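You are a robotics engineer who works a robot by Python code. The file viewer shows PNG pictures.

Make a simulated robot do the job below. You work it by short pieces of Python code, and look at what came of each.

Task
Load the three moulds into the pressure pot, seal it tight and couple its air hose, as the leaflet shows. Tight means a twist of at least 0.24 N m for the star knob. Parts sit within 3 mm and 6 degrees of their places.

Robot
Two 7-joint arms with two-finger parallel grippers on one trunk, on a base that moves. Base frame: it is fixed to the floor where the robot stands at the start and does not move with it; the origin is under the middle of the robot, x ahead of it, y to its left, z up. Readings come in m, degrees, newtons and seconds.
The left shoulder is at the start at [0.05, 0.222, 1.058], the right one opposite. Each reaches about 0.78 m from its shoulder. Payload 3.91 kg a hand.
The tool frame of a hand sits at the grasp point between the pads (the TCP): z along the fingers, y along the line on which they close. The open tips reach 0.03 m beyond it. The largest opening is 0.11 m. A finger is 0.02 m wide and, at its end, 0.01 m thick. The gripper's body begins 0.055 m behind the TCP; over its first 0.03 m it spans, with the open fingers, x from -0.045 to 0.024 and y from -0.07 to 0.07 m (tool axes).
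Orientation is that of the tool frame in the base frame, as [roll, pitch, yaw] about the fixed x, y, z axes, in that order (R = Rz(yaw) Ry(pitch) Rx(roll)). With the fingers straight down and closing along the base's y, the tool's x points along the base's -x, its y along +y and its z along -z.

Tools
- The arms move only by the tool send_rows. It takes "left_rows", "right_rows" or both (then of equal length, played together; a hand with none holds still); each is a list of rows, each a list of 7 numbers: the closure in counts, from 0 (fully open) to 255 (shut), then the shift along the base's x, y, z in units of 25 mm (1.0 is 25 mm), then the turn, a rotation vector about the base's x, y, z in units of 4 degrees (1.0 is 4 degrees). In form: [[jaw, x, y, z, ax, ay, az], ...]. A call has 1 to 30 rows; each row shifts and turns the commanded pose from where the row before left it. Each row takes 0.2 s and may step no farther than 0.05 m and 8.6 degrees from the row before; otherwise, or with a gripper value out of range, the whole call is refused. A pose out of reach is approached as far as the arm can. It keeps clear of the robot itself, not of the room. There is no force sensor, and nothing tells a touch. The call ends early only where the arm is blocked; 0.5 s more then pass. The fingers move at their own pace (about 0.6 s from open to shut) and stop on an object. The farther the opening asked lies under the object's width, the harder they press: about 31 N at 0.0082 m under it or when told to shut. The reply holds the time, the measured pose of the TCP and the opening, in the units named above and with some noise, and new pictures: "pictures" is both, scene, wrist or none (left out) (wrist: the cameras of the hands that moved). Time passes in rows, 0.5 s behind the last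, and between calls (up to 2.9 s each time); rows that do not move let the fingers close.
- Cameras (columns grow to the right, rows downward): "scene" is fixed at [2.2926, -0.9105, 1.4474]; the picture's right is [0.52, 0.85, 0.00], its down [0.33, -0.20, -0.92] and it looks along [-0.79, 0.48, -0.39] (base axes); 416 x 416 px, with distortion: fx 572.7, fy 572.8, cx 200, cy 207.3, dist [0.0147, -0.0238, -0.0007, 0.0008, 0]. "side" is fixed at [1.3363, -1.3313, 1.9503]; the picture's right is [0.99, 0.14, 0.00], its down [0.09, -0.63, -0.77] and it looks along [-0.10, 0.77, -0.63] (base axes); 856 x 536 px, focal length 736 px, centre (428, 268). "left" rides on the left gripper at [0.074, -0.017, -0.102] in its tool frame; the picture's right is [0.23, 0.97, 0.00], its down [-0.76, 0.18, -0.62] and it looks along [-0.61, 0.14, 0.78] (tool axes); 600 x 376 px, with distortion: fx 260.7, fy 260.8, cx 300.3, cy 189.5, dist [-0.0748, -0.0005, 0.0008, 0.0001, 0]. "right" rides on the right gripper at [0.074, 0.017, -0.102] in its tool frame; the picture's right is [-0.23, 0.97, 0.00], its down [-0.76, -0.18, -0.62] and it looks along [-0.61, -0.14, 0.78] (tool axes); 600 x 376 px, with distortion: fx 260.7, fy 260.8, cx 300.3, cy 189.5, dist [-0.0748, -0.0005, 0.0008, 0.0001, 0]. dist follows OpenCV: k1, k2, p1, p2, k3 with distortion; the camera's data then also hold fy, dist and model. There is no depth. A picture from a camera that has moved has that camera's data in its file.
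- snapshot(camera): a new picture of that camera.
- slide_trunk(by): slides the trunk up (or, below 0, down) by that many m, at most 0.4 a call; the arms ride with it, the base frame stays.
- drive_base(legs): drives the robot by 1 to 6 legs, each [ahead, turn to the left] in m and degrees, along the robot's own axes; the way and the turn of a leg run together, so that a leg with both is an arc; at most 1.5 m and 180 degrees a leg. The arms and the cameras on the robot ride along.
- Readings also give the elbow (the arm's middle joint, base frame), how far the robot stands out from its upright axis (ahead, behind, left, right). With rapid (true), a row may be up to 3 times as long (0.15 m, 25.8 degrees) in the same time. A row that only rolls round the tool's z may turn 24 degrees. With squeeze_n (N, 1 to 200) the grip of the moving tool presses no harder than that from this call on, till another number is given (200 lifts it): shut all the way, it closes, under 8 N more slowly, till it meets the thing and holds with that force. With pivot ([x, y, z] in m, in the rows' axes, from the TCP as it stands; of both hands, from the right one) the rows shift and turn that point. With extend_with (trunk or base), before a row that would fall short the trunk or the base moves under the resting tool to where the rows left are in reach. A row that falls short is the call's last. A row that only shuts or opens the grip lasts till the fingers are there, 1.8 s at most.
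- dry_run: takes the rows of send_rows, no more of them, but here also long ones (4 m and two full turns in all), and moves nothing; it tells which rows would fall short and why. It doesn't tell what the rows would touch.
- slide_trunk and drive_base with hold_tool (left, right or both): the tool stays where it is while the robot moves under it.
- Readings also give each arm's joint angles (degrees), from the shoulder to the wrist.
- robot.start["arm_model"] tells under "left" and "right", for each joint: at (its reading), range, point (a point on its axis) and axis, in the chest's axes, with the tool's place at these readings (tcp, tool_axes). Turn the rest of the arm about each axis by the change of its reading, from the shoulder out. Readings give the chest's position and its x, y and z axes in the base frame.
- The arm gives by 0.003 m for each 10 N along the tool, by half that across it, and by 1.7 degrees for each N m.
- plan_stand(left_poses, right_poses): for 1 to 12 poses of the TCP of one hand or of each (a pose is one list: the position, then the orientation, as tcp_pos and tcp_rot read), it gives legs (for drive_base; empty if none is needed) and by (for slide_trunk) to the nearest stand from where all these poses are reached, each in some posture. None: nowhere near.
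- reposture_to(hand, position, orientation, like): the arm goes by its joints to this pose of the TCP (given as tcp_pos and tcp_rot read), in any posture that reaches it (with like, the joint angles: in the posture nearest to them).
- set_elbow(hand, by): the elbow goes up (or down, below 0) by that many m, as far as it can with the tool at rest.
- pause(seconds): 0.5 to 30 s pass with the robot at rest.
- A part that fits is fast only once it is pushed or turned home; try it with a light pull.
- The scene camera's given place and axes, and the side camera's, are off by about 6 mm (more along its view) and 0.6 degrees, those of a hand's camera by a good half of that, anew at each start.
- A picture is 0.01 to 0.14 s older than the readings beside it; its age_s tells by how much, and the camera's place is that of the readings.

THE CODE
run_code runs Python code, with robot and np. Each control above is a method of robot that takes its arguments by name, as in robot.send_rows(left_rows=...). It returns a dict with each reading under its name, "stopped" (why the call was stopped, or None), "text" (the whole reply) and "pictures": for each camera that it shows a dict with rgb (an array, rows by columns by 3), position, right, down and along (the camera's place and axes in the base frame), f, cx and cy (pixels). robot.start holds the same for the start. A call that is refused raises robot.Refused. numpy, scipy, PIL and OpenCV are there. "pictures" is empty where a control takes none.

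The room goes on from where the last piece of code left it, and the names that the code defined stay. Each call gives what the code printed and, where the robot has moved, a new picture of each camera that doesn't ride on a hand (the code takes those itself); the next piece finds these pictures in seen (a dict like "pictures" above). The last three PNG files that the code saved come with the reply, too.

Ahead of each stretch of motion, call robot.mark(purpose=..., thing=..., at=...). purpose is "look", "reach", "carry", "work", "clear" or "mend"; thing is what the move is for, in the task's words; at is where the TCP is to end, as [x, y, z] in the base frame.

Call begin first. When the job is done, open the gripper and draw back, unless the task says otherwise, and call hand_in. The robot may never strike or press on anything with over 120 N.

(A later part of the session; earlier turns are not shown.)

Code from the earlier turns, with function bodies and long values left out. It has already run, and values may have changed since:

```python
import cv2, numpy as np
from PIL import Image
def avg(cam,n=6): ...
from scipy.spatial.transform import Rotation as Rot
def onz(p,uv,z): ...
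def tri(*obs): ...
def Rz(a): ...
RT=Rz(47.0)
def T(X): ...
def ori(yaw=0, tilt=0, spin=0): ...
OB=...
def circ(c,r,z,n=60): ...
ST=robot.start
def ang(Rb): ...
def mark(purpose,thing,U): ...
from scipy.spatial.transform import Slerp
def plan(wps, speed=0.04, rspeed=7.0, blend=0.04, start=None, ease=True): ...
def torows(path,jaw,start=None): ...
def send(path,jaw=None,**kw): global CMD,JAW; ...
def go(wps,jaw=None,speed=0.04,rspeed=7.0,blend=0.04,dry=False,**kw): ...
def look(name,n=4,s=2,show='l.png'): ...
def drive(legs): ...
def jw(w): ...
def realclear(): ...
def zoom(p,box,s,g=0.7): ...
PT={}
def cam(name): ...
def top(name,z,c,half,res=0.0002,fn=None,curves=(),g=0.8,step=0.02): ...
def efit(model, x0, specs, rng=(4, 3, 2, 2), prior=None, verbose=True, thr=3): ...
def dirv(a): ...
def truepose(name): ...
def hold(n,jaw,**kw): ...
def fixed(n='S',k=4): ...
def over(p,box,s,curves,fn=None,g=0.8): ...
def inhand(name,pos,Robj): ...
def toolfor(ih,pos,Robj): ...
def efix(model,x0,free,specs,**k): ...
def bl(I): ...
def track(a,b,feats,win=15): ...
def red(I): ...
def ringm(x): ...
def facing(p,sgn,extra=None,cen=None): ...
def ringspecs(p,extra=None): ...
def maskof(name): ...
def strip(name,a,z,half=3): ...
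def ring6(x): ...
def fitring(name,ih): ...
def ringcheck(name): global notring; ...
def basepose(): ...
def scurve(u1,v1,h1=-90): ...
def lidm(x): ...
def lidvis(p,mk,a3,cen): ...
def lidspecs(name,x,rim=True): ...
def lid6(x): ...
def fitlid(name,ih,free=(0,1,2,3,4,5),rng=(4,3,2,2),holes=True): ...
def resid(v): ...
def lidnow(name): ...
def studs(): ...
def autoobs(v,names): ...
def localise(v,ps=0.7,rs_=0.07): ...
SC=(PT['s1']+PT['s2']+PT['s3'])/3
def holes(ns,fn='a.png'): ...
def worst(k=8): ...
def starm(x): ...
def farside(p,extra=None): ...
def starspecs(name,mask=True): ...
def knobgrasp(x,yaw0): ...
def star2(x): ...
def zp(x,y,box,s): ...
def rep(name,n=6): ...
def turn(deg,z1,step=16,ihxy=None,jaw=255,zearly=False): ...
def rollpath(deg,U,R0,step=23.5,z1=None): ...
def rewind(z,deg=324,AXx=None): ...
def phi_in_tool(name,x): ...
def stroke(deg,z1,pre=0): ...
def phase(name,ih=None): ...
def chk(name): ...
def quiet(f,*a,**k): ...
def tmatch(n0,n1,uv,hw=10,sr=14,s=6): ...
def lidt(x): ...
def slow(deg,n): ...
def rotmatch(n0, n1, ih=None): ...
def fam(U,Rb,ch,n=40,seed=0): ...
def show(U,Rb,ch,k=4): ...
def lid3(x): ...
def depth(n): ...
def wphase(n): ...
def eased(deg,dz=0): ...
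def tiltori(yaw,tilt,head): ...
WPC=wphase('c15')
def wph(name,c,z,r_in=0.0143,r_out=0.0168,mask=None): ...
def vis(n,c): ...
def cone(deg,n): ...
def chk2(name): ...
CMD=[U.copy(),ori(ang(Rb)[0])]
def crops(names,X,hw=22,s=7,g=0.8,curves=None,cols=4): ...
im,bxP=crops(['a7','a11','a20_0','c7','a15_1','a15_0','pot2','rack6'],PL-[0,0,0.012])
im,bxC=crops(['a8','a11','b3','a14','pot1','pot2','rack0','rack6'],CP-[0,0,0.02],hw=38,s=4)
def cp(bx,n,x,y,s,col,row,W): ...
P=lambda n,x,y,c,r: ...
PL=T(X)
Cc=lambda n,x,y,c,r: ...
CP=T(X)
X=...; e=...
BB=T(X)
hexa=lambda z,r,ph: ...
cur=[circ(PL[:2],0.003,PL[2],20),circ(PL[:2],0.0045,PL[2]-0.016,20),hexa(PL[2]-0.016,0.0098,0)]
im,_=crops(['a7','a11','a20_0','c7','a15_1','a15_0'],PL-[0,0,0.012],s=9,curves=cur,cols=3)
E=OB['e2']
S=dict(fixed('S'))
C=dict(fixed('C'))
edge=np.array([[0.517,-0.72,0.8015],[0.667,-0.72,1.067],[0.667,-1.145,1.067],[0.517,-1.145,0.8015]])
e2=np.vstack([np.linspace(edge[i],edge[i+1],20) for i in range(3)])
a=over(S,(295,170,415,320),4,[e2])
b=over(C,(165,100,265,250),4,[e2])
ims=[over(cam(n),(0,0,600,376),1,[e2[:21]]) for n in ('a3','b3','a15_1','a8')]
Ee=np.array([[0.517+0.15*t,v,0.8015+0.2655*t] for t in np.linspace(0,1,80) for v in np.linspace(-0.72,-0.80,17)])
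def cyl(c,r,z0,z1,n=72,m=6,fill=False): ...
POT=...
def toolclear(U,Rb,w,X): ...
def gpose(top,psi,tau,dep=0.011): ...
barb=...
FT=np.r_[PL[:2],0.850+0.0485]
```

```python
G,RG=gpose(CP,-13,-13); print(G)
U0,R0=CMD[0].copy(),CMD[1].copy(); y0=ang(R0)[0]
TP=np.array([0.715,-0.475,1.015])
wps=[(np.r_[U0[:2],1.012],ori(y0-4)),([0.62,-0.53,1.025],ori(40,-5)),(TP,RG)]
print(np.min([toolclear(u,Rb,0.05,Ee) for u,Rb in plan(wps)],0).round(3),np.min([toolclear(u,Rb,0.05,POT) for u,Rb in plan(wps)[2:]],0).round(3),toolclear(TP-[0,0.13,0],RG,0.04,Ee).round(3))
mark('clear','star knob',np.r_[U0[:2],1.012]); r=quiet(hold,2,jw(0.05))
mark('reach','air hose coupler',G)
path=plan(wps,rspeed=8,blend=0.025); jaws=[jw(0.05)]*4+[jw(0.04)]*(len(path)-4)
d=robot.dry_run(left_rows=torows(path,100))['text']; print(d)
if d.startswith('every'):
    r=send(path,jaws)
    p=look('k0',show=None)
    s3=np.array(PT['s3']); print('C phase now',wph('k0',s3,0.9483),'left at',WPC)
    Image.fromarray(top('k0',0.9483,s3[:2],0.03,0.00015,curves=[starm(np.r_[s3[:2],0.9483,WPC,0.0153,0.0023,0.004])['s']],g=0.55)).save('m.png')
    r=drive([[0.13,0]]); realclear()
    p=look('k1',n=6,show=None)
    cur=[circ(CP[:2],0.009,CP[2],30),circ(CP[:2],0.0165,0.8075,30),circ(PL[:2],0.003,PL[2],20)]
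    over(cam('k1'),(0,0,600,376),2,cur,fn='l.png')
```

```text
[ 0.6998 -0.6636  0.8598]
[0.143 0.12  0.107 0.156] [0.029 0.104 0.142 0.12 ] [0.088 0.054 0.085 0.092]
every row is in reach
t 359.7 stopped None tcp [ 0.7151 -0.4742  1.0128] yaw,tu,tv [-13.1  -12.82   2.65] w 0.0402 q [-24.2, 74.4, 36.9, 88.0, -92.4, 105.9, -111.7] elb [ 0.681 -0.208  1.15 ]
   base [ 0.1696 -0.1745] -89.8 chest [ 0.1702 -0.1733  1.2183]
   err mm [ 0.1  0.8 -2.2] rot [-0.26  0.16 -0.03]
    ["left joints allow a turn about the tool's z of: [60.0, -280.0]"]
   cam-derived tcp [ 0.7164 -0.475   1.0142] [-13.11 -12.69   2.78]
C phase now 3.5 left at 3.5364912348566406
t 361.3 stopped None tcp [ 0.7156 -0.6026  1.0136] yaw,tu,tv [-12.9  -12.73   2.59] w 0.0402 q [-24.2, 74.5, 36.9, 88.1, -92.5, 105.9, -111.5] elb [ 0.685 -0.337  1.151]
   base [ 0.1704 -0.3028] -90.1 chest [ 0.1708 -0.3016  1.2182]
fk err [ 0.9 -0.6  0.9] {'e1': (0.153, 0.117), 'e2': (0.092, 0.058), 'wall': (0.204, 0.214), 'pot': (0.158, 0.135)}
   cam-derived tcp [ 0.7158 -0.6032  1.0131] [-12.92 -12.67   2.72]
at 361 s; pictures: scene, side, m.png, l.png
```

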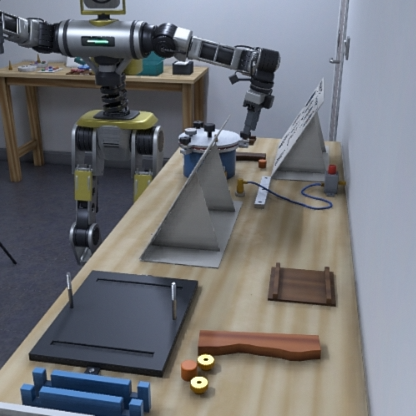

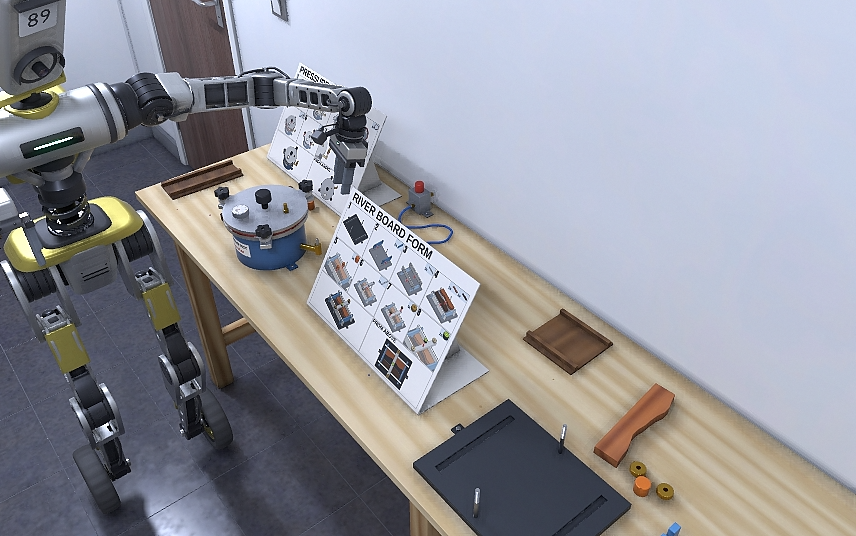

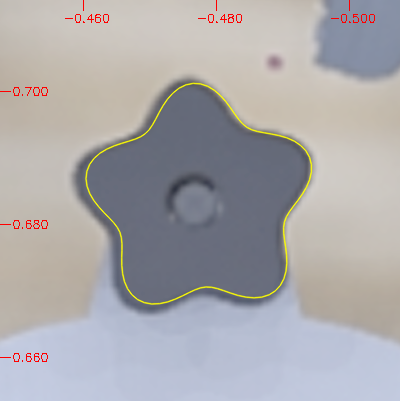

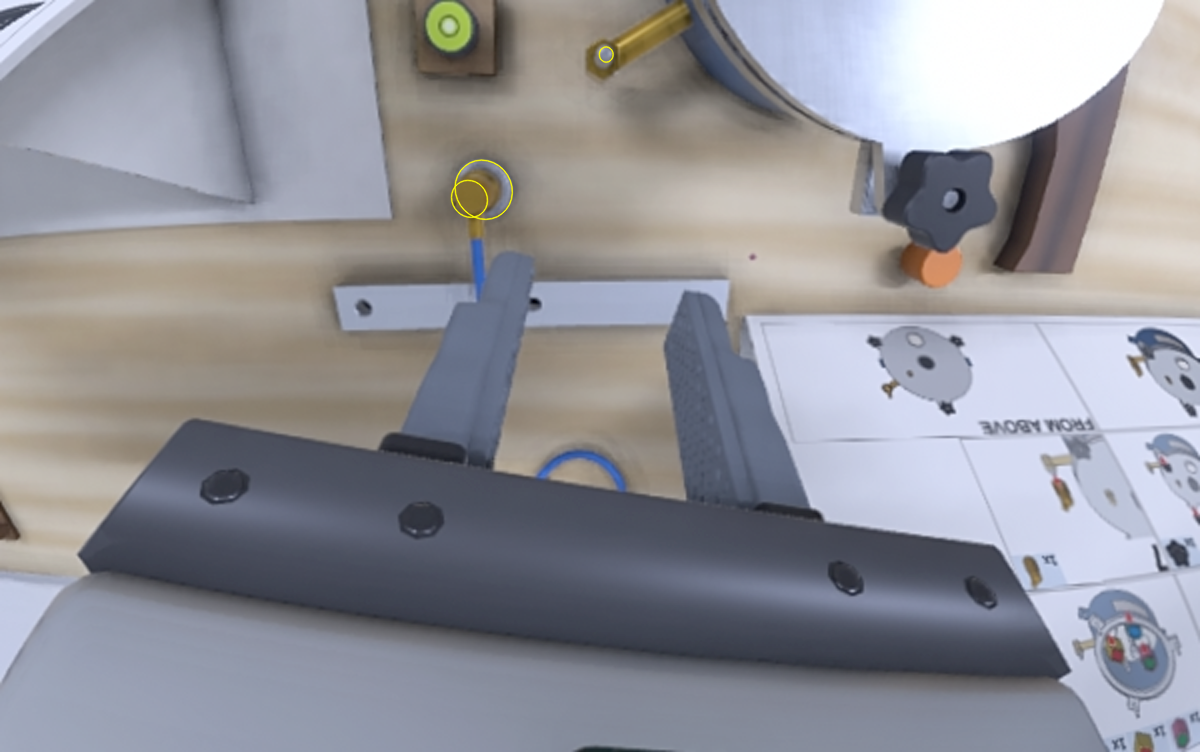

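```python
U,Rb=truepose('k1'); CMD=[U.copy(),Rb.copy()]
zt=(RT.T@RG)[:,2]
wps=[(G+[0.010,0.022,0.075],RG),(G+[0.002,0,0.030],RG)]
print(np.min([toolclear(u,Rb,0.04,Ee) for u,Rb in plan(wps,speed=0.01)],0).round(3),np.min([toolclear(u,Rb,0.04,POT) for u,Rb in plan(wps,speed=0.01)],0).round(3))
r=go(wps,jaw=jw(0.036),speed=0.03,blend=0.02); realclear()
p=look('k2',n=6,show=None)
def cpm(x): return {'t':circ(x[:2],x[3],x[2],40)}
xc_=efix(cpm,np.r_[CP,0.0092],[0,1],[(cam('k2'),'t','B',1,maskof('k2'))],rng=(3,2,2))
over(cam('k2'),(200,40,420,240),5,[cpm(xc_)['t'],circ(CP[:2],0.0165,0.8075,30)],fn='l.png');
```

```text
[0.08  0.03  0.021 0.028] [0.077 0.078 0.088 0.113]
t 363.3 stopped None tcp [ 0.7017 -0.6646  0.8915] yaw,tu,tv [-12.9  -12.73   2.59] w 0.0361 q [14.2, 69.1, -15.6, 72.1, -97.3, 88.8, -115.2] elb [ 0.669 -0.395  1.112]
   base [ 0.1704 -0.3034] -90.1 chest [ 0.1708 -0.3018  1.2181]
   err mm [-0.2 -1.   1.7] rot [-0.28  0.07  0.17]
    ["left joints allow a turn about the tool's z of: [50.0, -290.0]"]
fk err [ 0.9  0.4 -0.7] {'e1': (0.148, 0.114), 'e2': (0.041, 0.022), 'wall': (0.218, 0.228), 'pot': (0.101, 0.072)}
   cam-derived tcp [ 0.7029 -0.6645  0.8904] [-12.93 -12.76   2.8 ]
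fit [ 0.694 -0.663] n [36] med 0.53
at 363 s; pictures: scene, side, l.png
```

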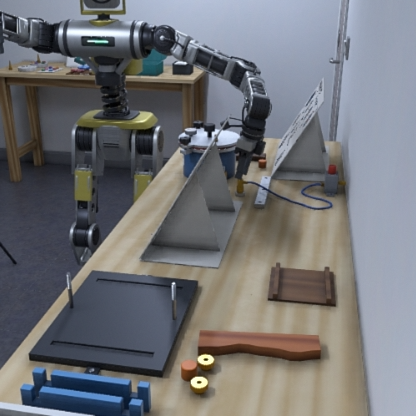

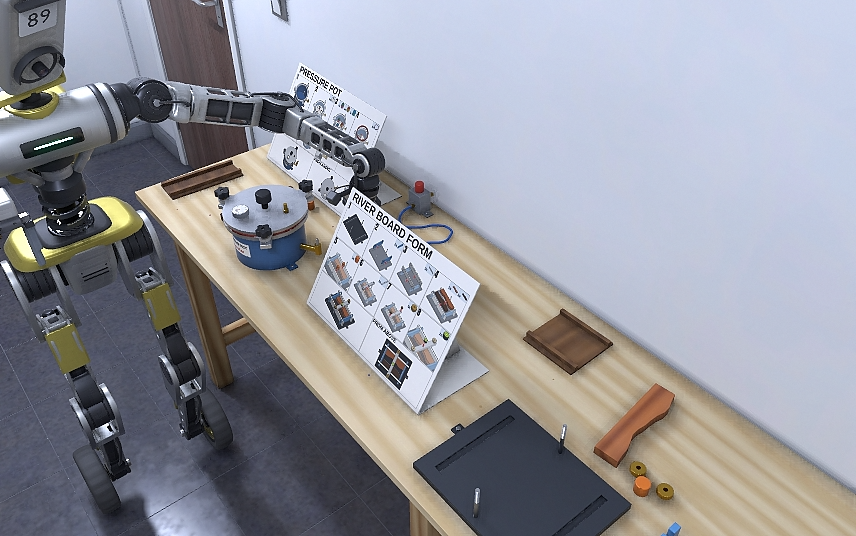

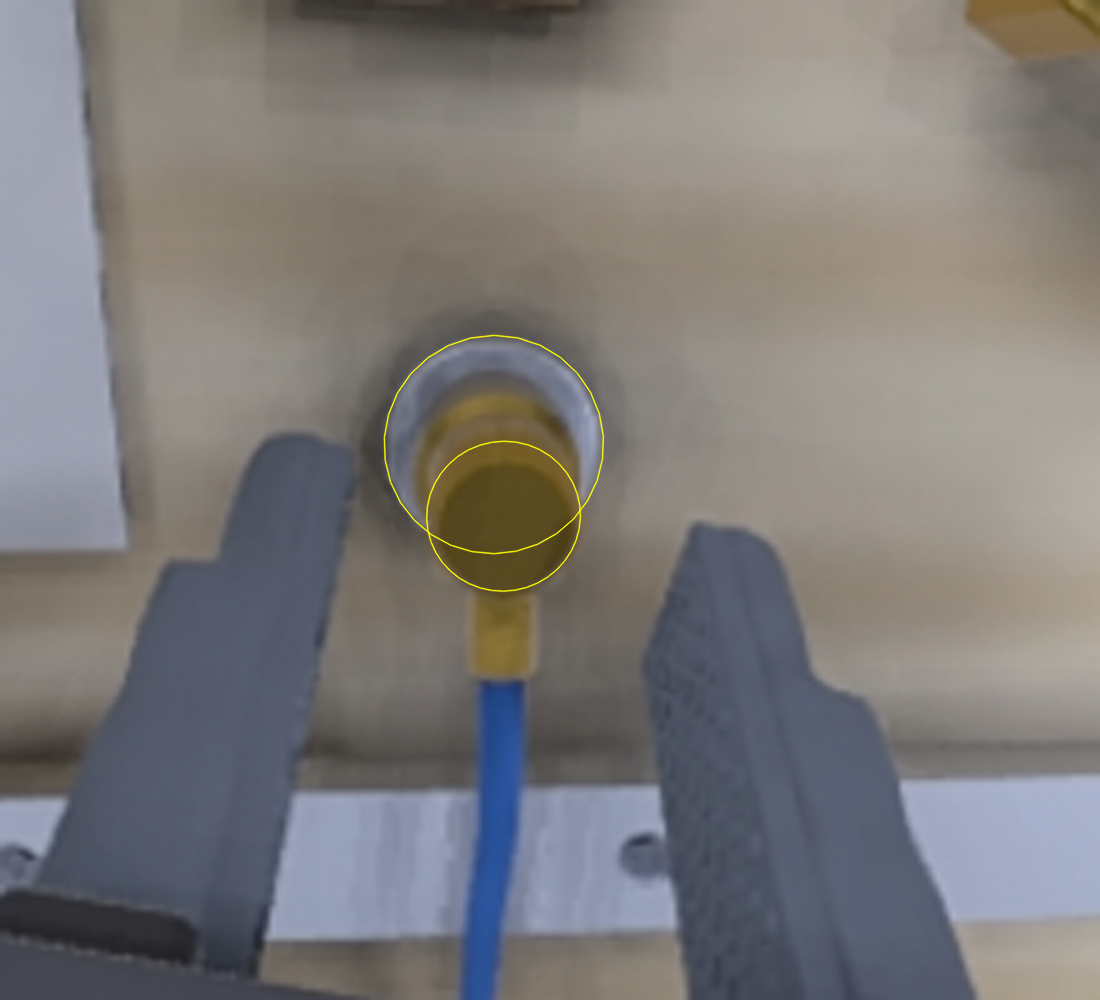

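```python
xc_=efix(cpm,np.r_[CP,0.008],[0,1,3],[(cam('k2'),'t','R',1,maskof('k2'))],rng=(2.5,2,1.5))
U,Rb=truepose('k2'); CMD=[U.copy(),CMD[1]]
G,_=gpose(xc_[:3],-13,-13,dep=0.0115); print(G)
r=go([(G,RG)],jaw=jw(0.033),speed=0.014); realclear()
p=look('k3',n=4,show=None); U,Rb=truepose('k3'); Rt=RT.T@Rb
xc3_=efix(cpm,xc_,[0,1],[(cam('k3'),'t','R',1,None)],rng=(3,2,1.5))
print('mid in tool',(Rt.T@(xc3_[:3]-[0,0,0.0115]-U)*1000).round(1))
xcc=efit(cpm,xc_,[(cam(n),'t','R',1,None) for n in('k2','k3')],rng=(2,1.5))
over(cam('k3'),(200,60,420,240),5,[cpm(xc3_)['t'],circ(xc3_[:2],0.0165,0.8075,30)],fn='l.png');
```

```text
fit [ 0.6957 -0.6626  0.0082] n [41] med 0.15
[ 0.7001 -0.6637  0.8593]
t 364.5 stopped None tcp [ 0.6993 -0.6627  0.8588] yaw,tu,tv [-12.9  -12.73   2.59] w 0.0331 q [14.2, 66.1, -17.6, 69.2, -99.3, 85.8, -116.8] elb [ 0.663 -0.398  1.102]
   base [ 0.1704 -0.3034] -90.1 chest [ 0.1709 -0.3017  1.2181]
   err mm [-0.8  1.  -0.5] rot [-0.28  0.07  0.17]
    ["left joints allow a turn about the tool's z of: [50.0, -290.0]"]
fk err [ 0.5 -0.5  0.2] {'e1': (0.139, 0.105), 'e2': (0.045, 0.027), 'wall': (0.221, 0.23), 'pot': (0.08, 0.058)}
   cam-derived tcp [ 0.7002 -0.6629  0.8597] [-12.92 -12.64   2.88]
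fit [ 0.6957 -0.6612] n [31] med 0.27
mid in tool [-0.3  0.7 20.3]
fit [ 0.696  -0.6625  0.8497  0.0083] n [41, 19] med 0.23
at 365 s; pictures: scene, side, l.png
```

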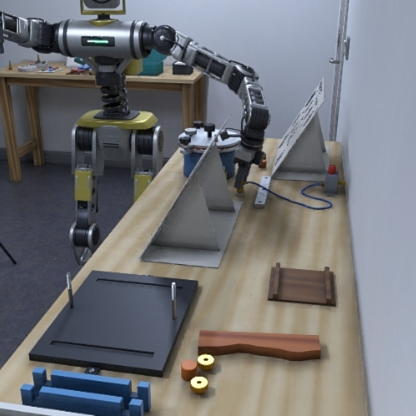

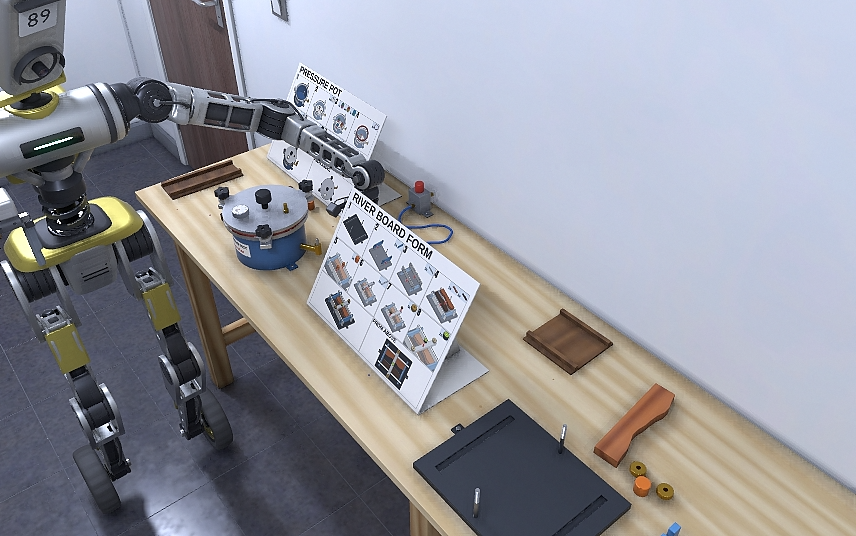

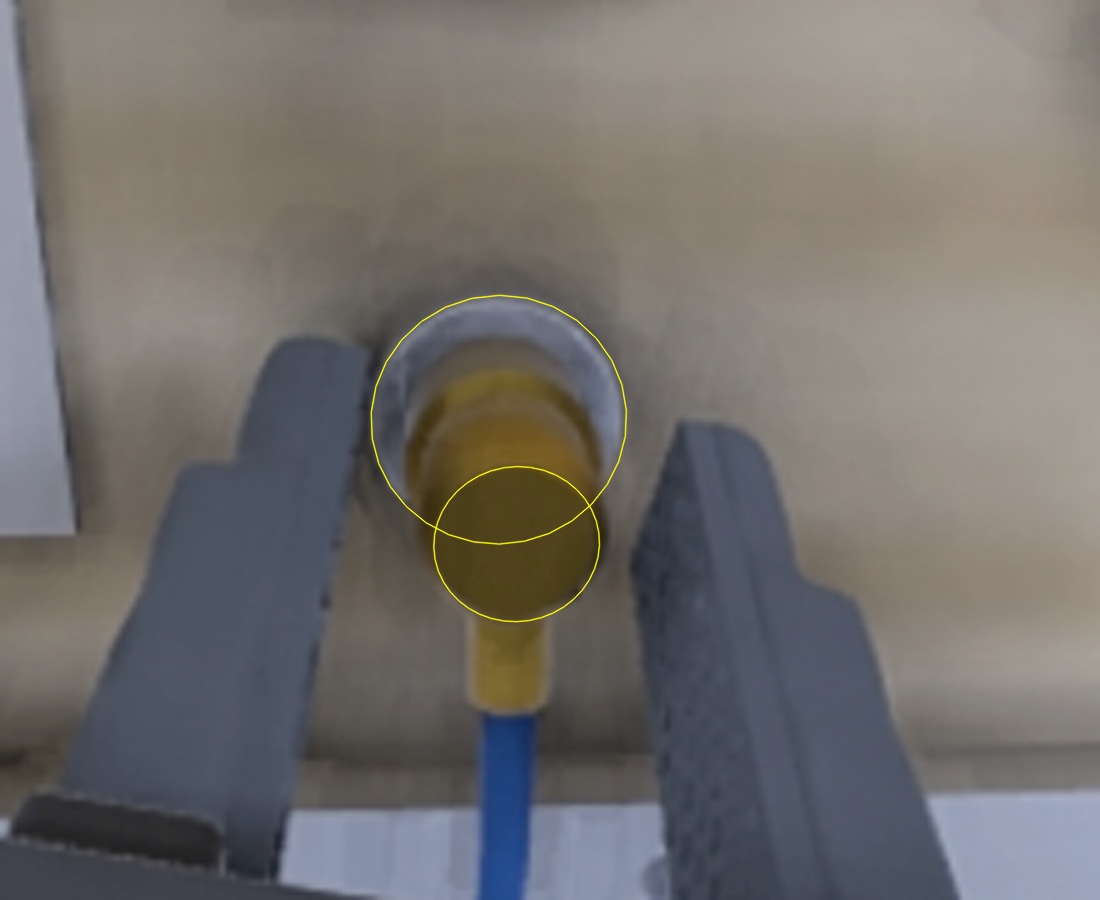

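```python
r=send([(CMD[0]+Rt@np.array([0,0.0003,0]),CMD[1])]*3,255)
p=look('k4',n=4,show=None); U4,Rb=truepose('k4'); Rt=RT.T@Rb
x4=efix(cpm,np.r_[xc3_[:2],0.8503,0.0083],[0,1],[(cam('k4'),'t','R',1,None)],rng=(3,2,1.5))
ihK=inhand('k4',x4[:3],np.eye(3)); print(ihK[0]*1000)
if 0.014<ST['left_grip_width']<0.025:
    mark('carry','air hose coupler',gpose(FT,-13,-13)[0])
    r=go([(CMD[0]+[0,0,0.026],RG)],jaw=255,speed=0.012)
    p=look('k5',n=4,show=None)
    Image.fromarray(np.hstack([zoom(cam(n),(240,70,370,240),5,0.7) for n in('k4','k5')])).save('l.png')
```

```text
t 365.5 stopped None tcp [ 0.6993 -0.6627  0.8591] yaw,tu,tv [-12.9  -12.73   2.59] w 0.02 q [14.3, 66.1, -17.6, 69.2, -99.3, 85.8, -116.8] elb [ 0.663 -0.398  1.102]
   base [ 0.1704 -0.3034] -90.1 chest [ 0.1707 -0.3017  1.2181]
   err mm [-0.9  0.7 -0.2] rot [-0.28  0.07  0.17]
    ["left joints allow a turn about the tool's z of: [50.0, -290.0]"]
   cam-derived tcp [ 0.7003 -0.663   0.8599] [-12.95 -12.61   2.89]
fit [ 0.6955 -0.6619] n [31] med 0.64
[ 2.1765 -0.0512  9.9501]
t 366.6 stopped None tcp [ 0.7007 -0.6634  0.8858] yaw,tu,tv [-12.9  -12.73   2.59] w 0.02 q [13.7, 69.2, -16.2, 72.4, -97.0, 87.8, -114.9] elb [ 0.67  -0.394  1.114]
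   base [ 0.1704 -0.3034] -90.1 chest [ 0.1708 -0.3018  1.2181]
   err mm [ 0.5 -0.1  0.5] rot [-0.28  0.07  0.17]
    ["left joints allow a turn about the tool's z of: [50.0, -290.0]"]
   cam-derived tcp [ 0.7003 -0.6618  0.8847] [-12.91 -12.65   2.86]
at 367 s; pictures: scene, side, l.png
```

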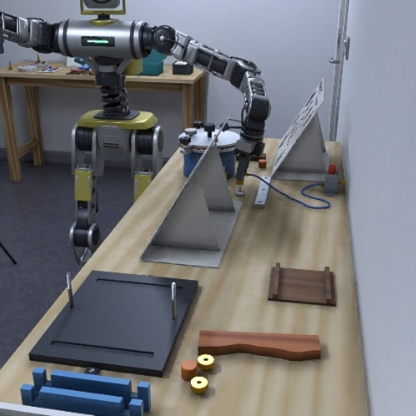

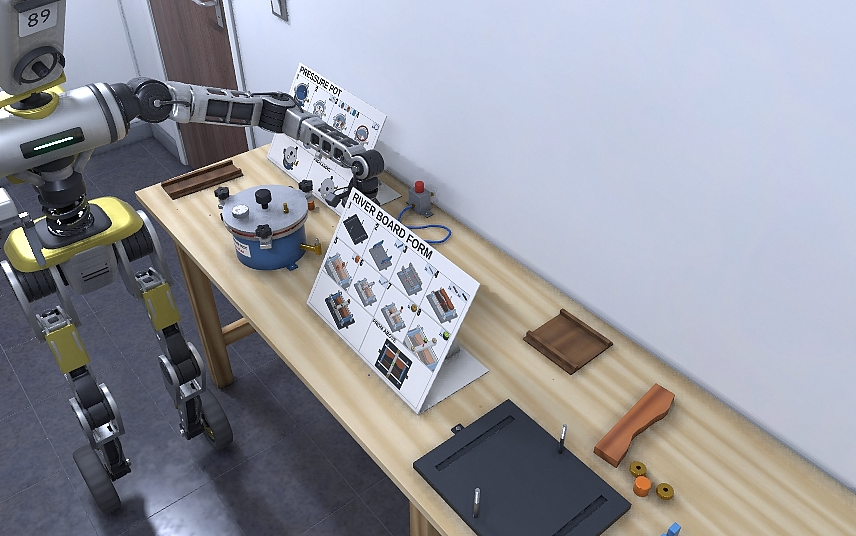

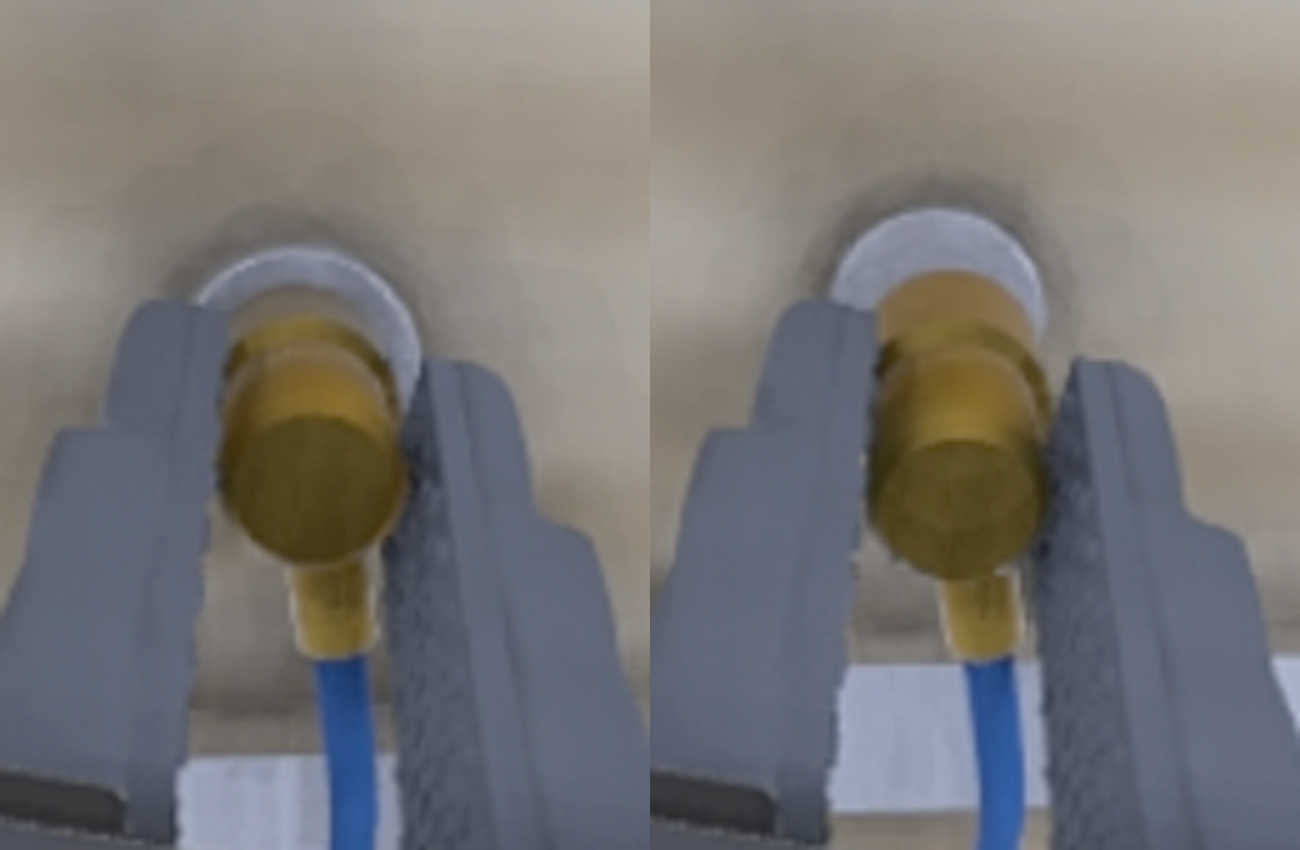

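```python
def cmodel(x,dims):
    # x: top centre(3), lean about u, lean about v (deg), barb heading
    rt,zs,rs,zb,zbarb,lb,rb=dims
    R=Rot.from_rotvec(np.radians([x[3],x[4],0])).as_matrix()@Rz(x[5]); o=np.array(x[:3])
    d={'t':circ([0,0],rt,0,40),'s':circ([0,0],rs,-zs,40),'b':circ([0,0],rs,-zb,40)}
    a=np.linspace(0,2*np.pi,21); d['e']=np.c_[np.full(21,lb),rb*np.cos(a),-zbarb+rb*np.sin(a)]
    d['l']=np.c_[np.linspace(0.011,lb,8),np.full(8,rb),np.full(8,-zbarb)]; d['r']=d['l']*[1,-1,1]
    return {k:c@R.T+o for k,c in d.items()}
dims=[0.0083,0.0235,0.011,0.042,0.0075,0.0232,0.0040]
x3=np.r_[0.6957,-0.6616,0.8503,0,0,1.7]
U5,Rb5=truepose('k5'); x5=np.r_[U5+(RT.T@Rb5)@ihK[0],0,0,13]; x4=np.r_[x4[:3],0,0,13]
box=(270,110,345,215)
Image.fromarray(np.vstack([np.hstack([zoom(cam(n),box,6,0.7) for n in('k3','k4','k5')]),np.hstack([over(cam(n),box,6,list(cmodel(x,dims).values()),g=0.7) for n,x in(('k3',x3),('k4',x4),('k5',x5))])])).save('l.png')
C=dict(fixed('C')); C['rgb']=avg('scene',6)['rgb']
Image.fromarray(np.hstack([zoom(C,(222,160,262,205),14,0.8),over(C,(222,160,262,205),14,[cmodel(x5,dims)[k] for k in 'tb'])])).save('c.png')
```

```text
at 367 s; pictures: l.png, c.png
```

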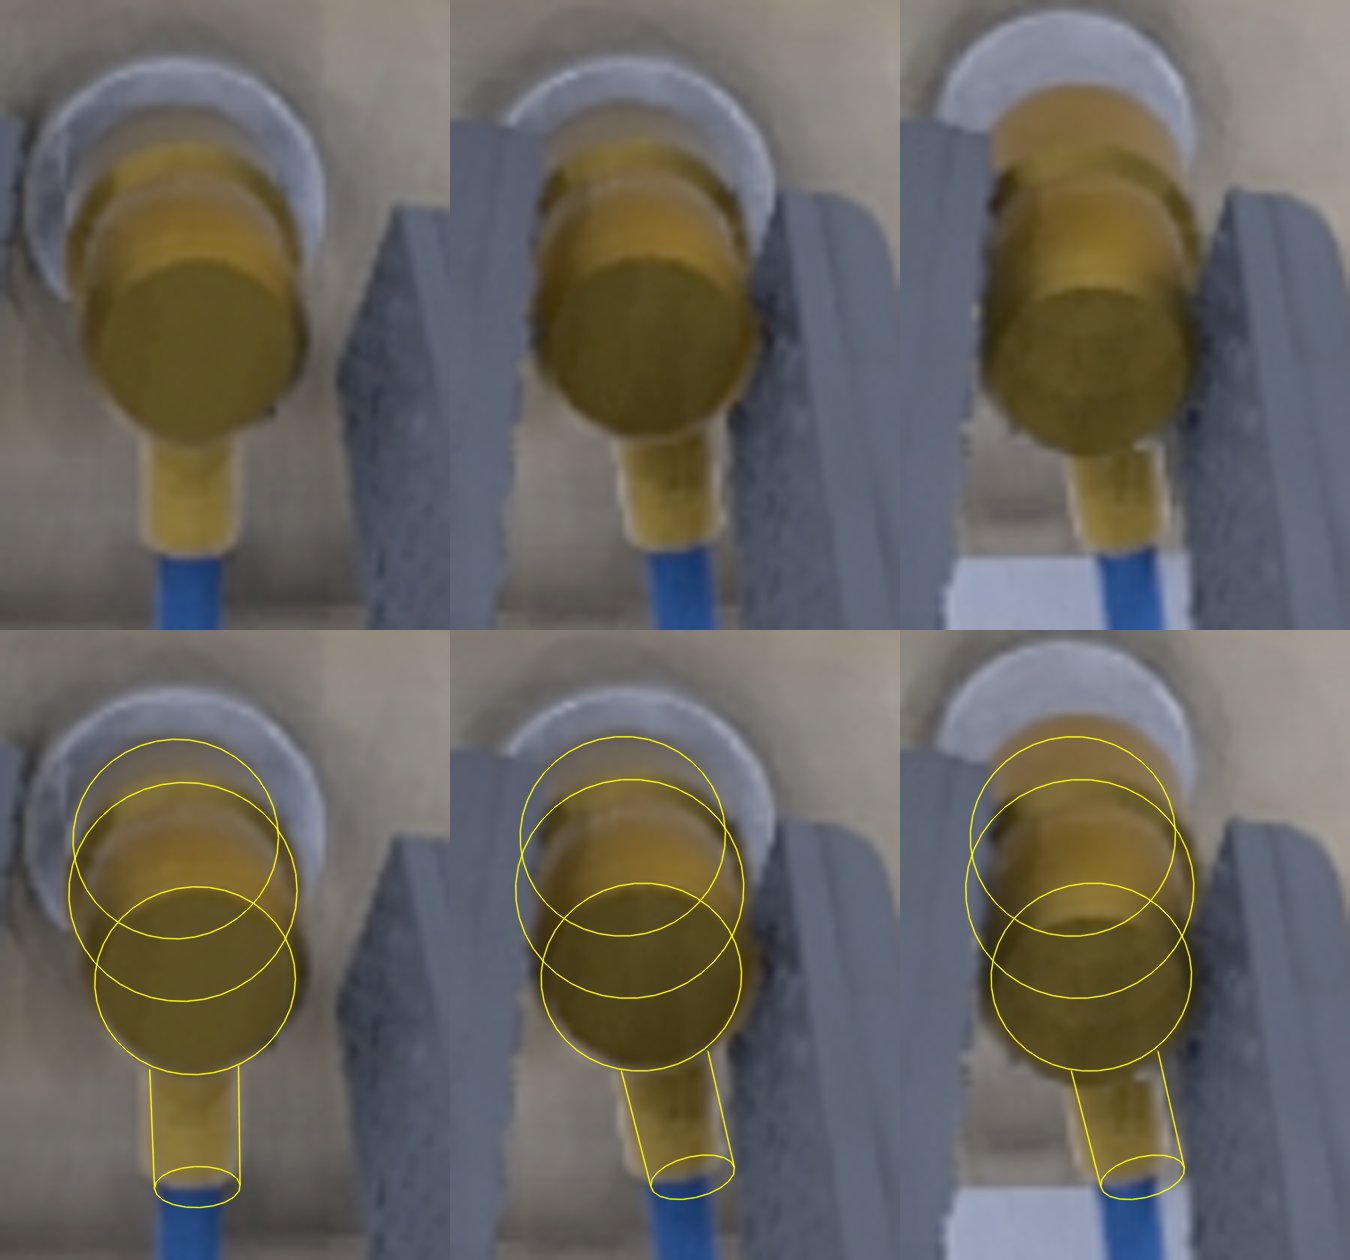

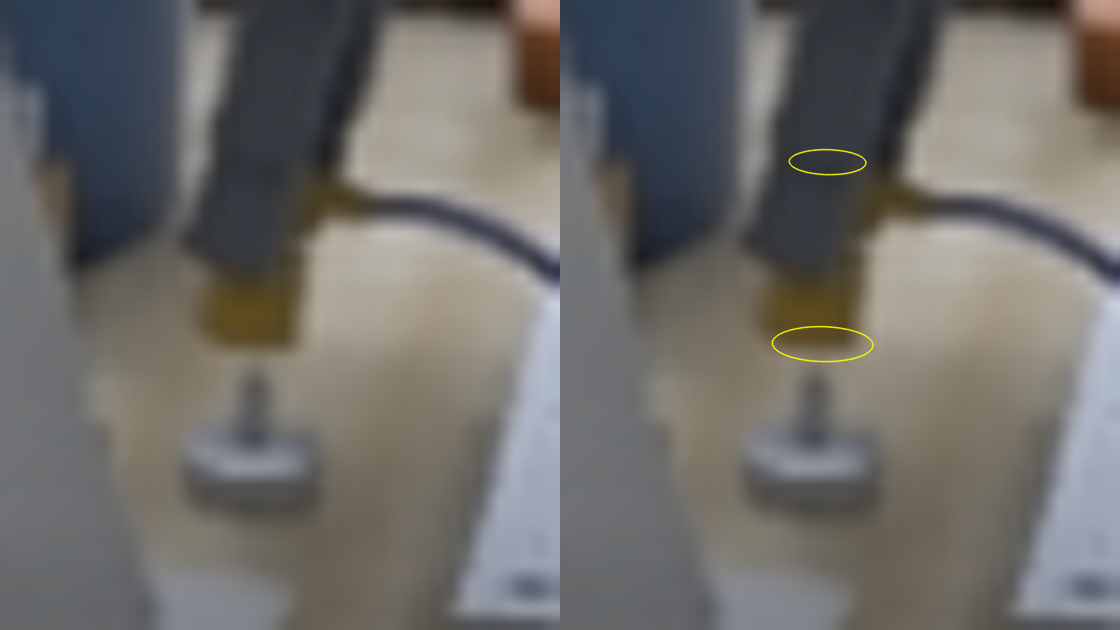

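```python
def cspecs(n,bottom=True):
    p=cam(n)
    near=lambda f:(lambda C,uv:(uv[:,1]<uv[:,1].mean()-f*(uv[:,1].max()-uv[:,1].min())/2))
    far=lambda C,uv:(uv[:,1]>uv[:,1].mean()+0.35*(uv[:,1].max()-uv[:,1].min())/2)
    sp=[(p,'t','R',1,near(0.55)),(p,'t','R',1,far),(p,'s','B',1,near(0.6)),(p,'l','B',0,None),(p,'r','B',0,None)]
    if bottom: sp.append((p,'b','B',1,near(0.6)))
    return sp
y=efit(lambda y:cmodel(np.r_[y[0],y[1],0.8503,0,0,y[2]],[y[3],y[4],0.0113,y[5],0.0075,0.0232,y[6]]),[0.6957,-0.6618,1.0,0.0085,0.0235,0.042,0.0043],cspecs('k3'),rng=(2,1.5,1.5),thr=2)
dims=[y[3],y[4],0.0113,y[5],0.0075,0.0232,y[6]]; x3=np.r_[y[:2],0.8503,0,0,y[2]]
def cfit(n,x0,zmid,rng=(3,2,1.5)):
    return efit(lambda x:cmodel(x,dims),x0,cspecs(n),rng=rng,thr=2,prior=lambda x:[(x[2]-zmid)*2000])
x4=cfit('k4',np.r_[x4[:3],0,0,9],0.8503)
z5=(U5+(RT.T@Rb5)@ihK[0])[2]
x5=cfit('k5',np.r_[x5[0]+0.0012,x5[1]-0.0003,z5,1.2,5.3,9],z5)
Image.fromarray(np.hstack([over(cam(n),box,6,list(cmodel(x,dims).values()),g=0.7) for n,x in(('k3',x3),('k4',x4),('k5',x5))])).save('l.png')
```

```text
fit [ 0.6958 -0.6614 -0.4692  0.0081  0.026   0.0451  0.0036] n [12, 16, 13, 8, 7, 13] med 0.2
fit [ 0.696  -0.6615  0.849   0.2425  0.1709  9.0254] n [11, 16, 12, 6, 8, 12] med 0.13
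fit [ 0.699  -0.6618  0.8746  1.1869  5.5067 10.1982] n [8, 13, 10, 6, 7, 12] med 0.14
at 367 s; pictures: l.png
```

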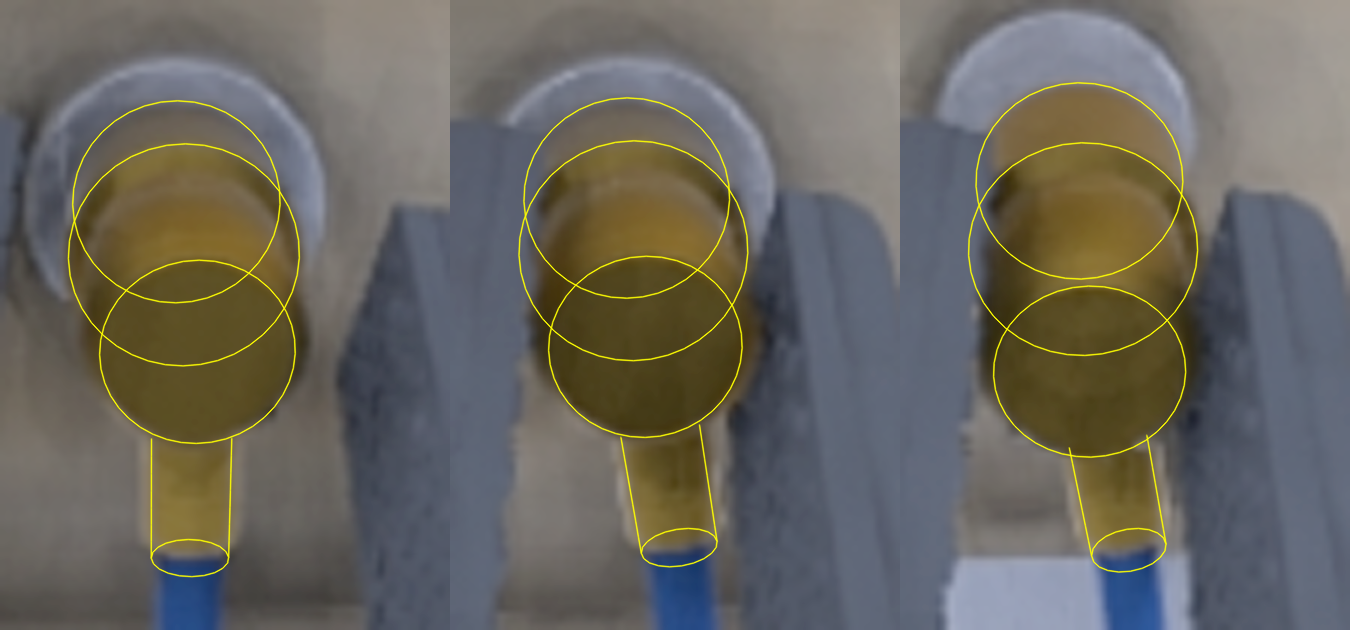

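```python
def cR(x): return Rot.from_rotvec(np.radians([x[3],x[4],0])).as_matrix()@Rz(x[5])
ihK=inhand('k5',x5[:3],cR(x5)); LEN=0.045
H,RH=toolfor(ihK,PL+[0.016,-0.003,LEN+0.015],Rz(0)); print(H,ang(RH))
CMD=[U5.copy(),Rb5.copy()]
mid=Slerp([0,1],Rot.from_matrix([Rb5,RH]))(0.3).as_matrix()
wps=[(U5+[-0.008,0.030,0.035],mid),(H,RH)]
pp=plan(wps,speed=0.005)
print(np.min([toolclear(u,Rb,0.02,Ee) for u,Rb in pp],0).round(3),np.min([toolclear(u,Rb,0.02,POT) for u,Rb in pp],0).round(3))
r=go(wps,jaw=255,speed=0.025,blend=0.02); realclear()
p=look('k6',n=6,show=None); U6,Rb6=truepose('k6'); Rt=RT.T@Rb6
def cx(name,ih):
    U,Rb=truepose(name); Rt=RT.T@Rb; Ro=Rt@ih[1]; zt=Ro[:,2]; lean=np.degrees([-zt[1],zt[0]])
    R2=Rot.from_rotvec(np.radians([*lean,0])).as_matrix().T@Ro; return np.r_[U+Rt@ih[0],lean,np.degrees(np.arctan2(R2[1,0],R2[0,0]))]
x6=cx('k6',ihK); print(x6); x6=cfit('k6',x6,x6[2],rng=(4,3,2,1.5))
box2=(260,75,360,215)
cur=list(cmodel(x6,dims).values())+[circ(PL[:2],0.003,PL[2],20)]
Image.fromarray(np.hstack([zoom(cam('k6'),box2,6,0.7),over(cam('k6'),box2,6,cur,g=0.7)])).save('l.png')
```

```text
[ 0.649  -0.5987  0.9366] (np.float64(-23.088565016973565), np.float64(-6.799992938176881), np.float64(2.8011082409656303))
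[0.085 0.026 0.024 0.028] [0.022 0.057 0.072 0.08 ]
t 368.2 stopped None tcp [ 0.6477 -0.5972  0.9369] yaw,tu,tv [-23.    -6.86   3.02] w 0.0177 q [-6.9, 108.5, -28.8, 104.7, -69.1, 54.1, -111.8] elb [ 0.678 -0.38   1.3  ]
   base [ 0.1704 -0.3034] -90.1 chest [ 0.1707 -0.3018  1.2181]
   err mm [-1.3  1.4  0.3] rot [0.22 0.06 0.06]
    ["left joints allow a turn about the tool's z of: [60.0, -340.0]"]
fk err [ 0.4 -1.1  0. ] {'e1': (0.18, 0.139), 'e2': (0.065, 0.042), 'wall': (0.284, 0.283), 'pot': (0.07, 0.061)}
   cam-derived tcp [ 0.648  -0.5976  0.9368] [-22.85  -6.94   3.14]
[ 0.6475 -0.5967  0.9261  0.2927  0.0925  0.132 ]
fit [ 0.648  -0.5973  0.926   1.4167  1.4559  1.4488] n [8, 14, 8, 7, 7, 12] med 0.13
at 368 s; pictures: scene, side, l.png
```

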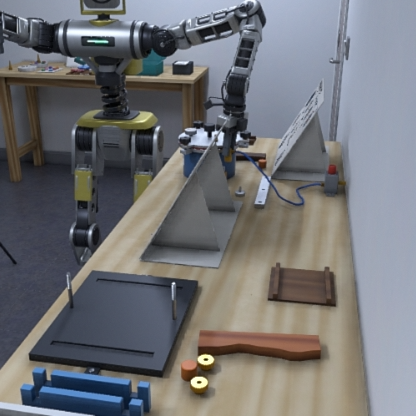

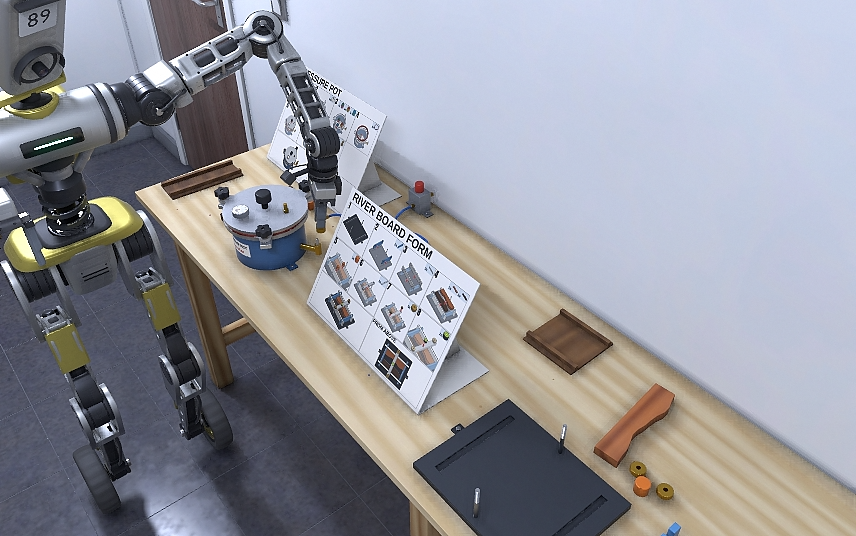

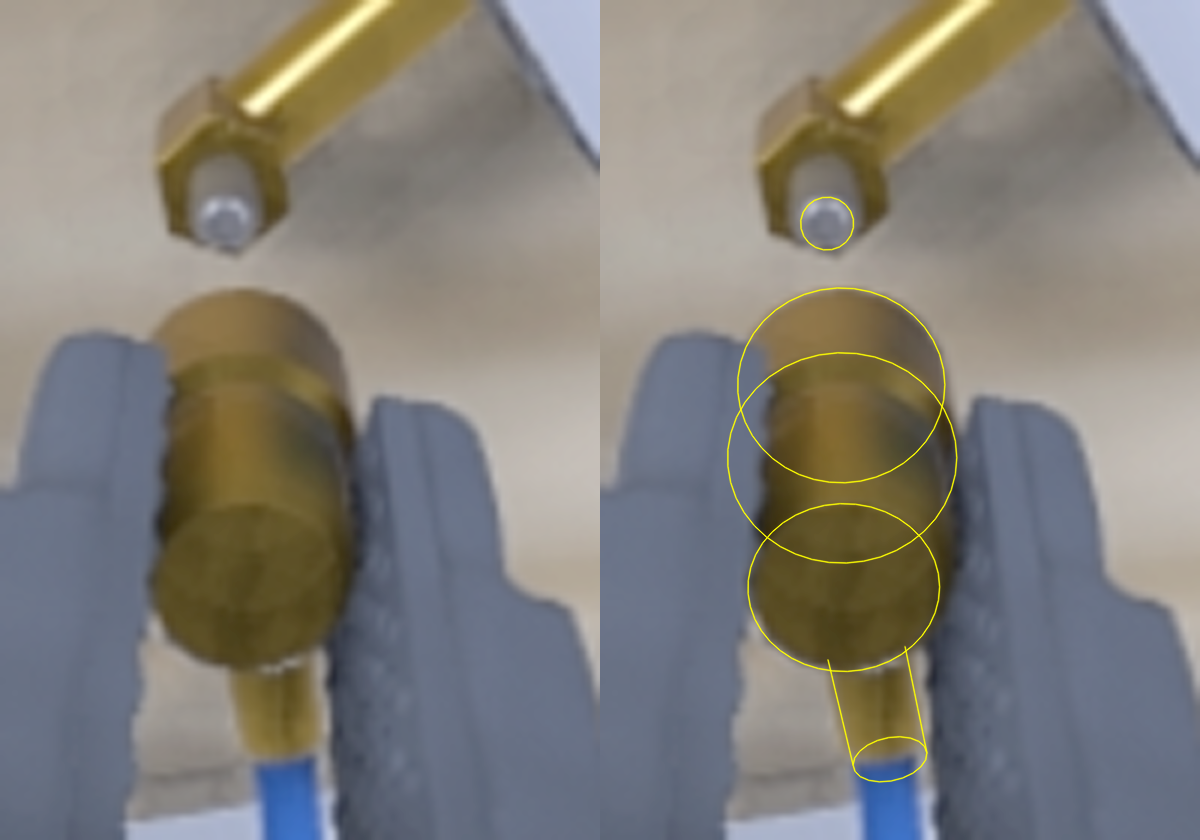

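```python
ihK=inhand('k6',x6[:3],cR(x6))
tipP=T(onz(cam('k6'),zp(227,222,box2[:2],6),PL[2])); print(tipP)
H,RH=toolfor(ihK,tipP+[0,0,LEN],Rz(0)); print(H,ang(RH))
CMD=[U6.copy(),Rb6.copy()]
F=H-[0,0,0.016]; print('clear at seat',toolclear(F,RH,0.018,POT).round(4),toolclear(F,RH,0.027,POT).round(4))
path=plan([(H+[0,0,0.010],RH),(H+[0,0,0.003],RH)],speed=0.009,blend=0.004)+[(H+[0,0,z],RH) for z in (0.0,-0.003,-0.006)]
r=send(path,255)
p=look('k7',n=6,show=None)
x7=cx('k7',ihK); print(x7); x7=cfit('k7',x7,x7[2],rng=(4,3,2,1.5))
cur=list(cmodel(x7,dims).values())
Image.fromarray(np.hstack([zoom(cam('k7'),box2,6,0.7),over(cam('k7'),box2,6,cur,g=0.7)])).save('l.png')
```

```text
[ 0.6325 -0.5949  0.8659]
[ 0.6321 -0.5948  0.9217] (np.float64(-24.460174053846504), np.float64(-5.400125513650222), np.float64(1.8045624476330213))
clear at seat [0.0092 0.0314 0.039  0.0477] [0.0072 0.0314 0.039  0.0477]
t 370.3 stopped None tcp [ 0.6325 -0.5955  0.9139] yaw,tu,tv [-24.9   -5.25   1.99] w 0.0177 q [-12.1, 107.3, -26.0, 107.8, -75.4, 49.8, -106.9] elb [ 0.679 -0.386  1.293]
   base [ 0.1704 -0.3034] -90.1 chest [ 0.171  -0.3019  1.2178]
   err mm [ 0.3 -0.8 -1.8] rot [ 0.15 -0.14 -0.46]
    ["left joints allow a turn about the tool's z of: [60.0, -340.0]"]
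   cam-derived tcp [ 0.6332 -0.5967  0.9149] [-24.74  -5.37   1.87]
[ 0.6332 -0.5963  0.9036  0.0932 -0.0791 -0.3704]
fit [ 0.6332 -0.5963  0.9036  0.2886 -0.3265 -0.1611] n [4, 14, 11, 7, 7, 10] med 0.23
at 370 s; pictures: scene, side, l.png
```

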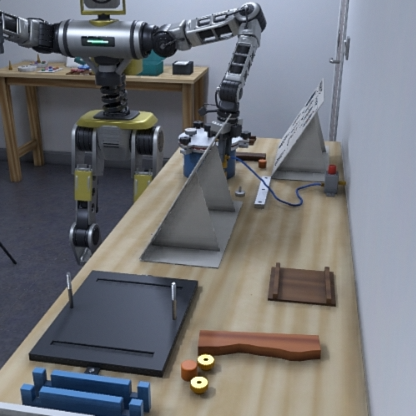

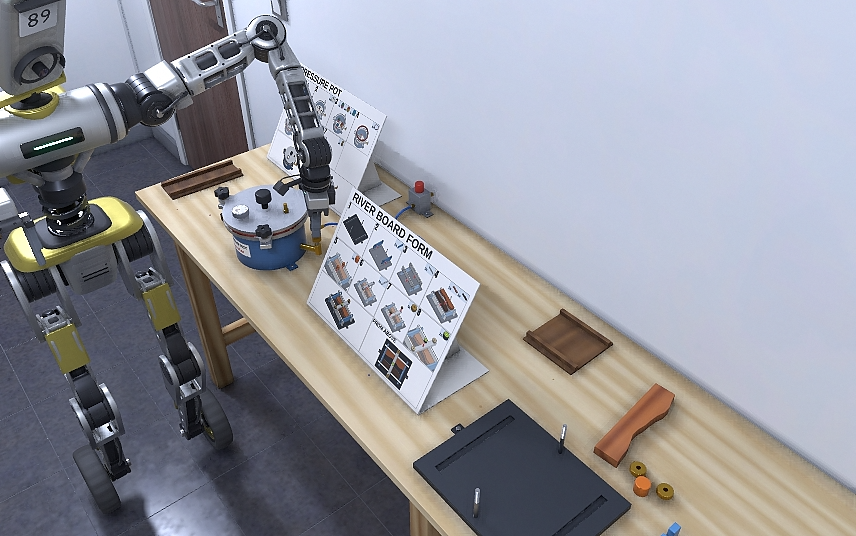

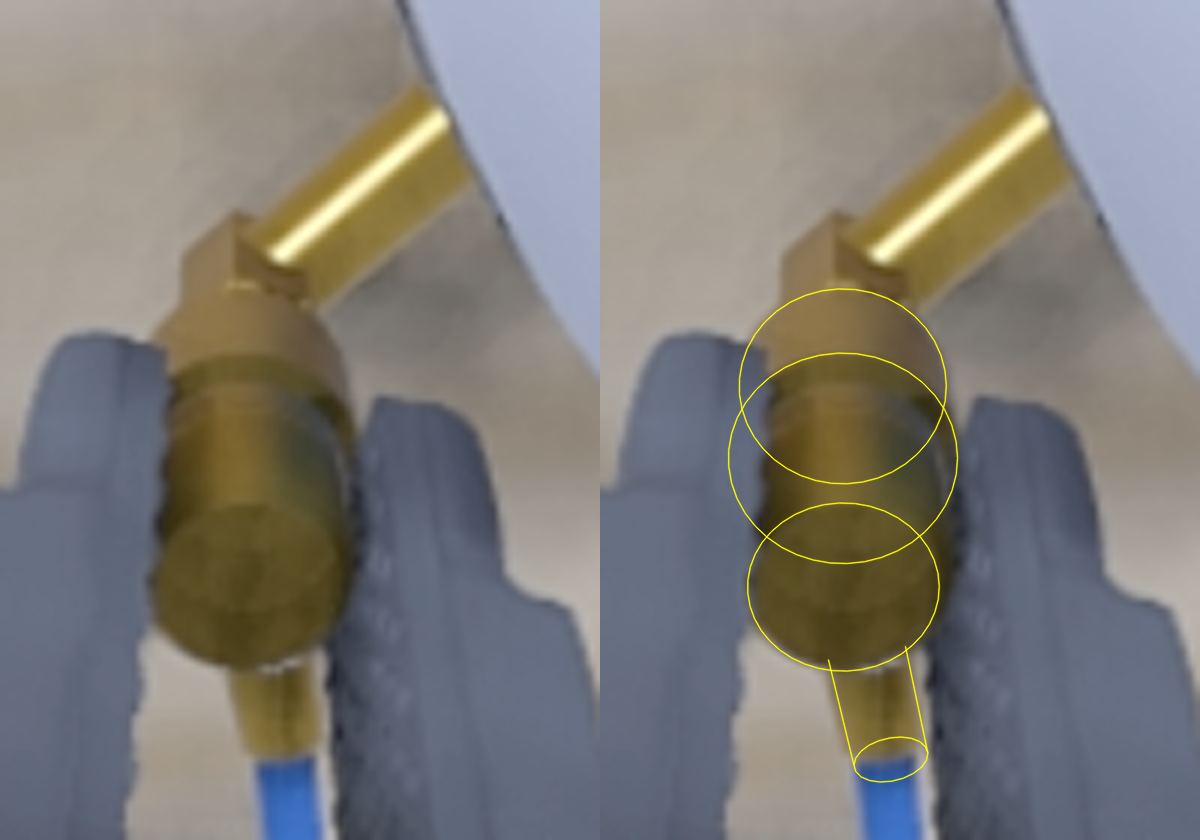

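```python
mark('work','air hose coupler',F)
def push(zs,name):
    r=quiet(send,[(np.r_[CMD[0][:2],z],CMD[1]) for z in zs],255)
    quiet(look,name,n=4,show=None); U,Rb=truepose(name); x=cx(name,ihK); z0=x[2]
    xf=efit(lambda y:cmodel(y,dims),x,cspecs(name,bottom=False),rng=(3,2,1.5),thr=2,prior=lambda y:[(y[2]-z0)*2000],verbose=False)
    print(name,'cmd z %.4f true %.4f'%(CMD[0][2],U[2]),'give mm',((U-CMD[0])*1000).round(1),'w',ST['left_grip_width'],'shift in hand',((xf-x)*[1000,1000,1000,1,1,1]).round(1))
    return U
push((0.912,0.909,0.9065,0.904),'k8')
Image.fromarray(np.hstack([zoom(cam(n),box2,6,0.7) for n in('k7','k8')])).save('l.png')
```

```text
k8 cmd z 0.9040 true 0.9054 give mm [ 1.4 -1.2  1.4] w 0.0177 shift in hand [-0.1 -0.2 -0.   0.8 -0.3 -0. ]
at 371 s; pictures: scene, side, l.png
```

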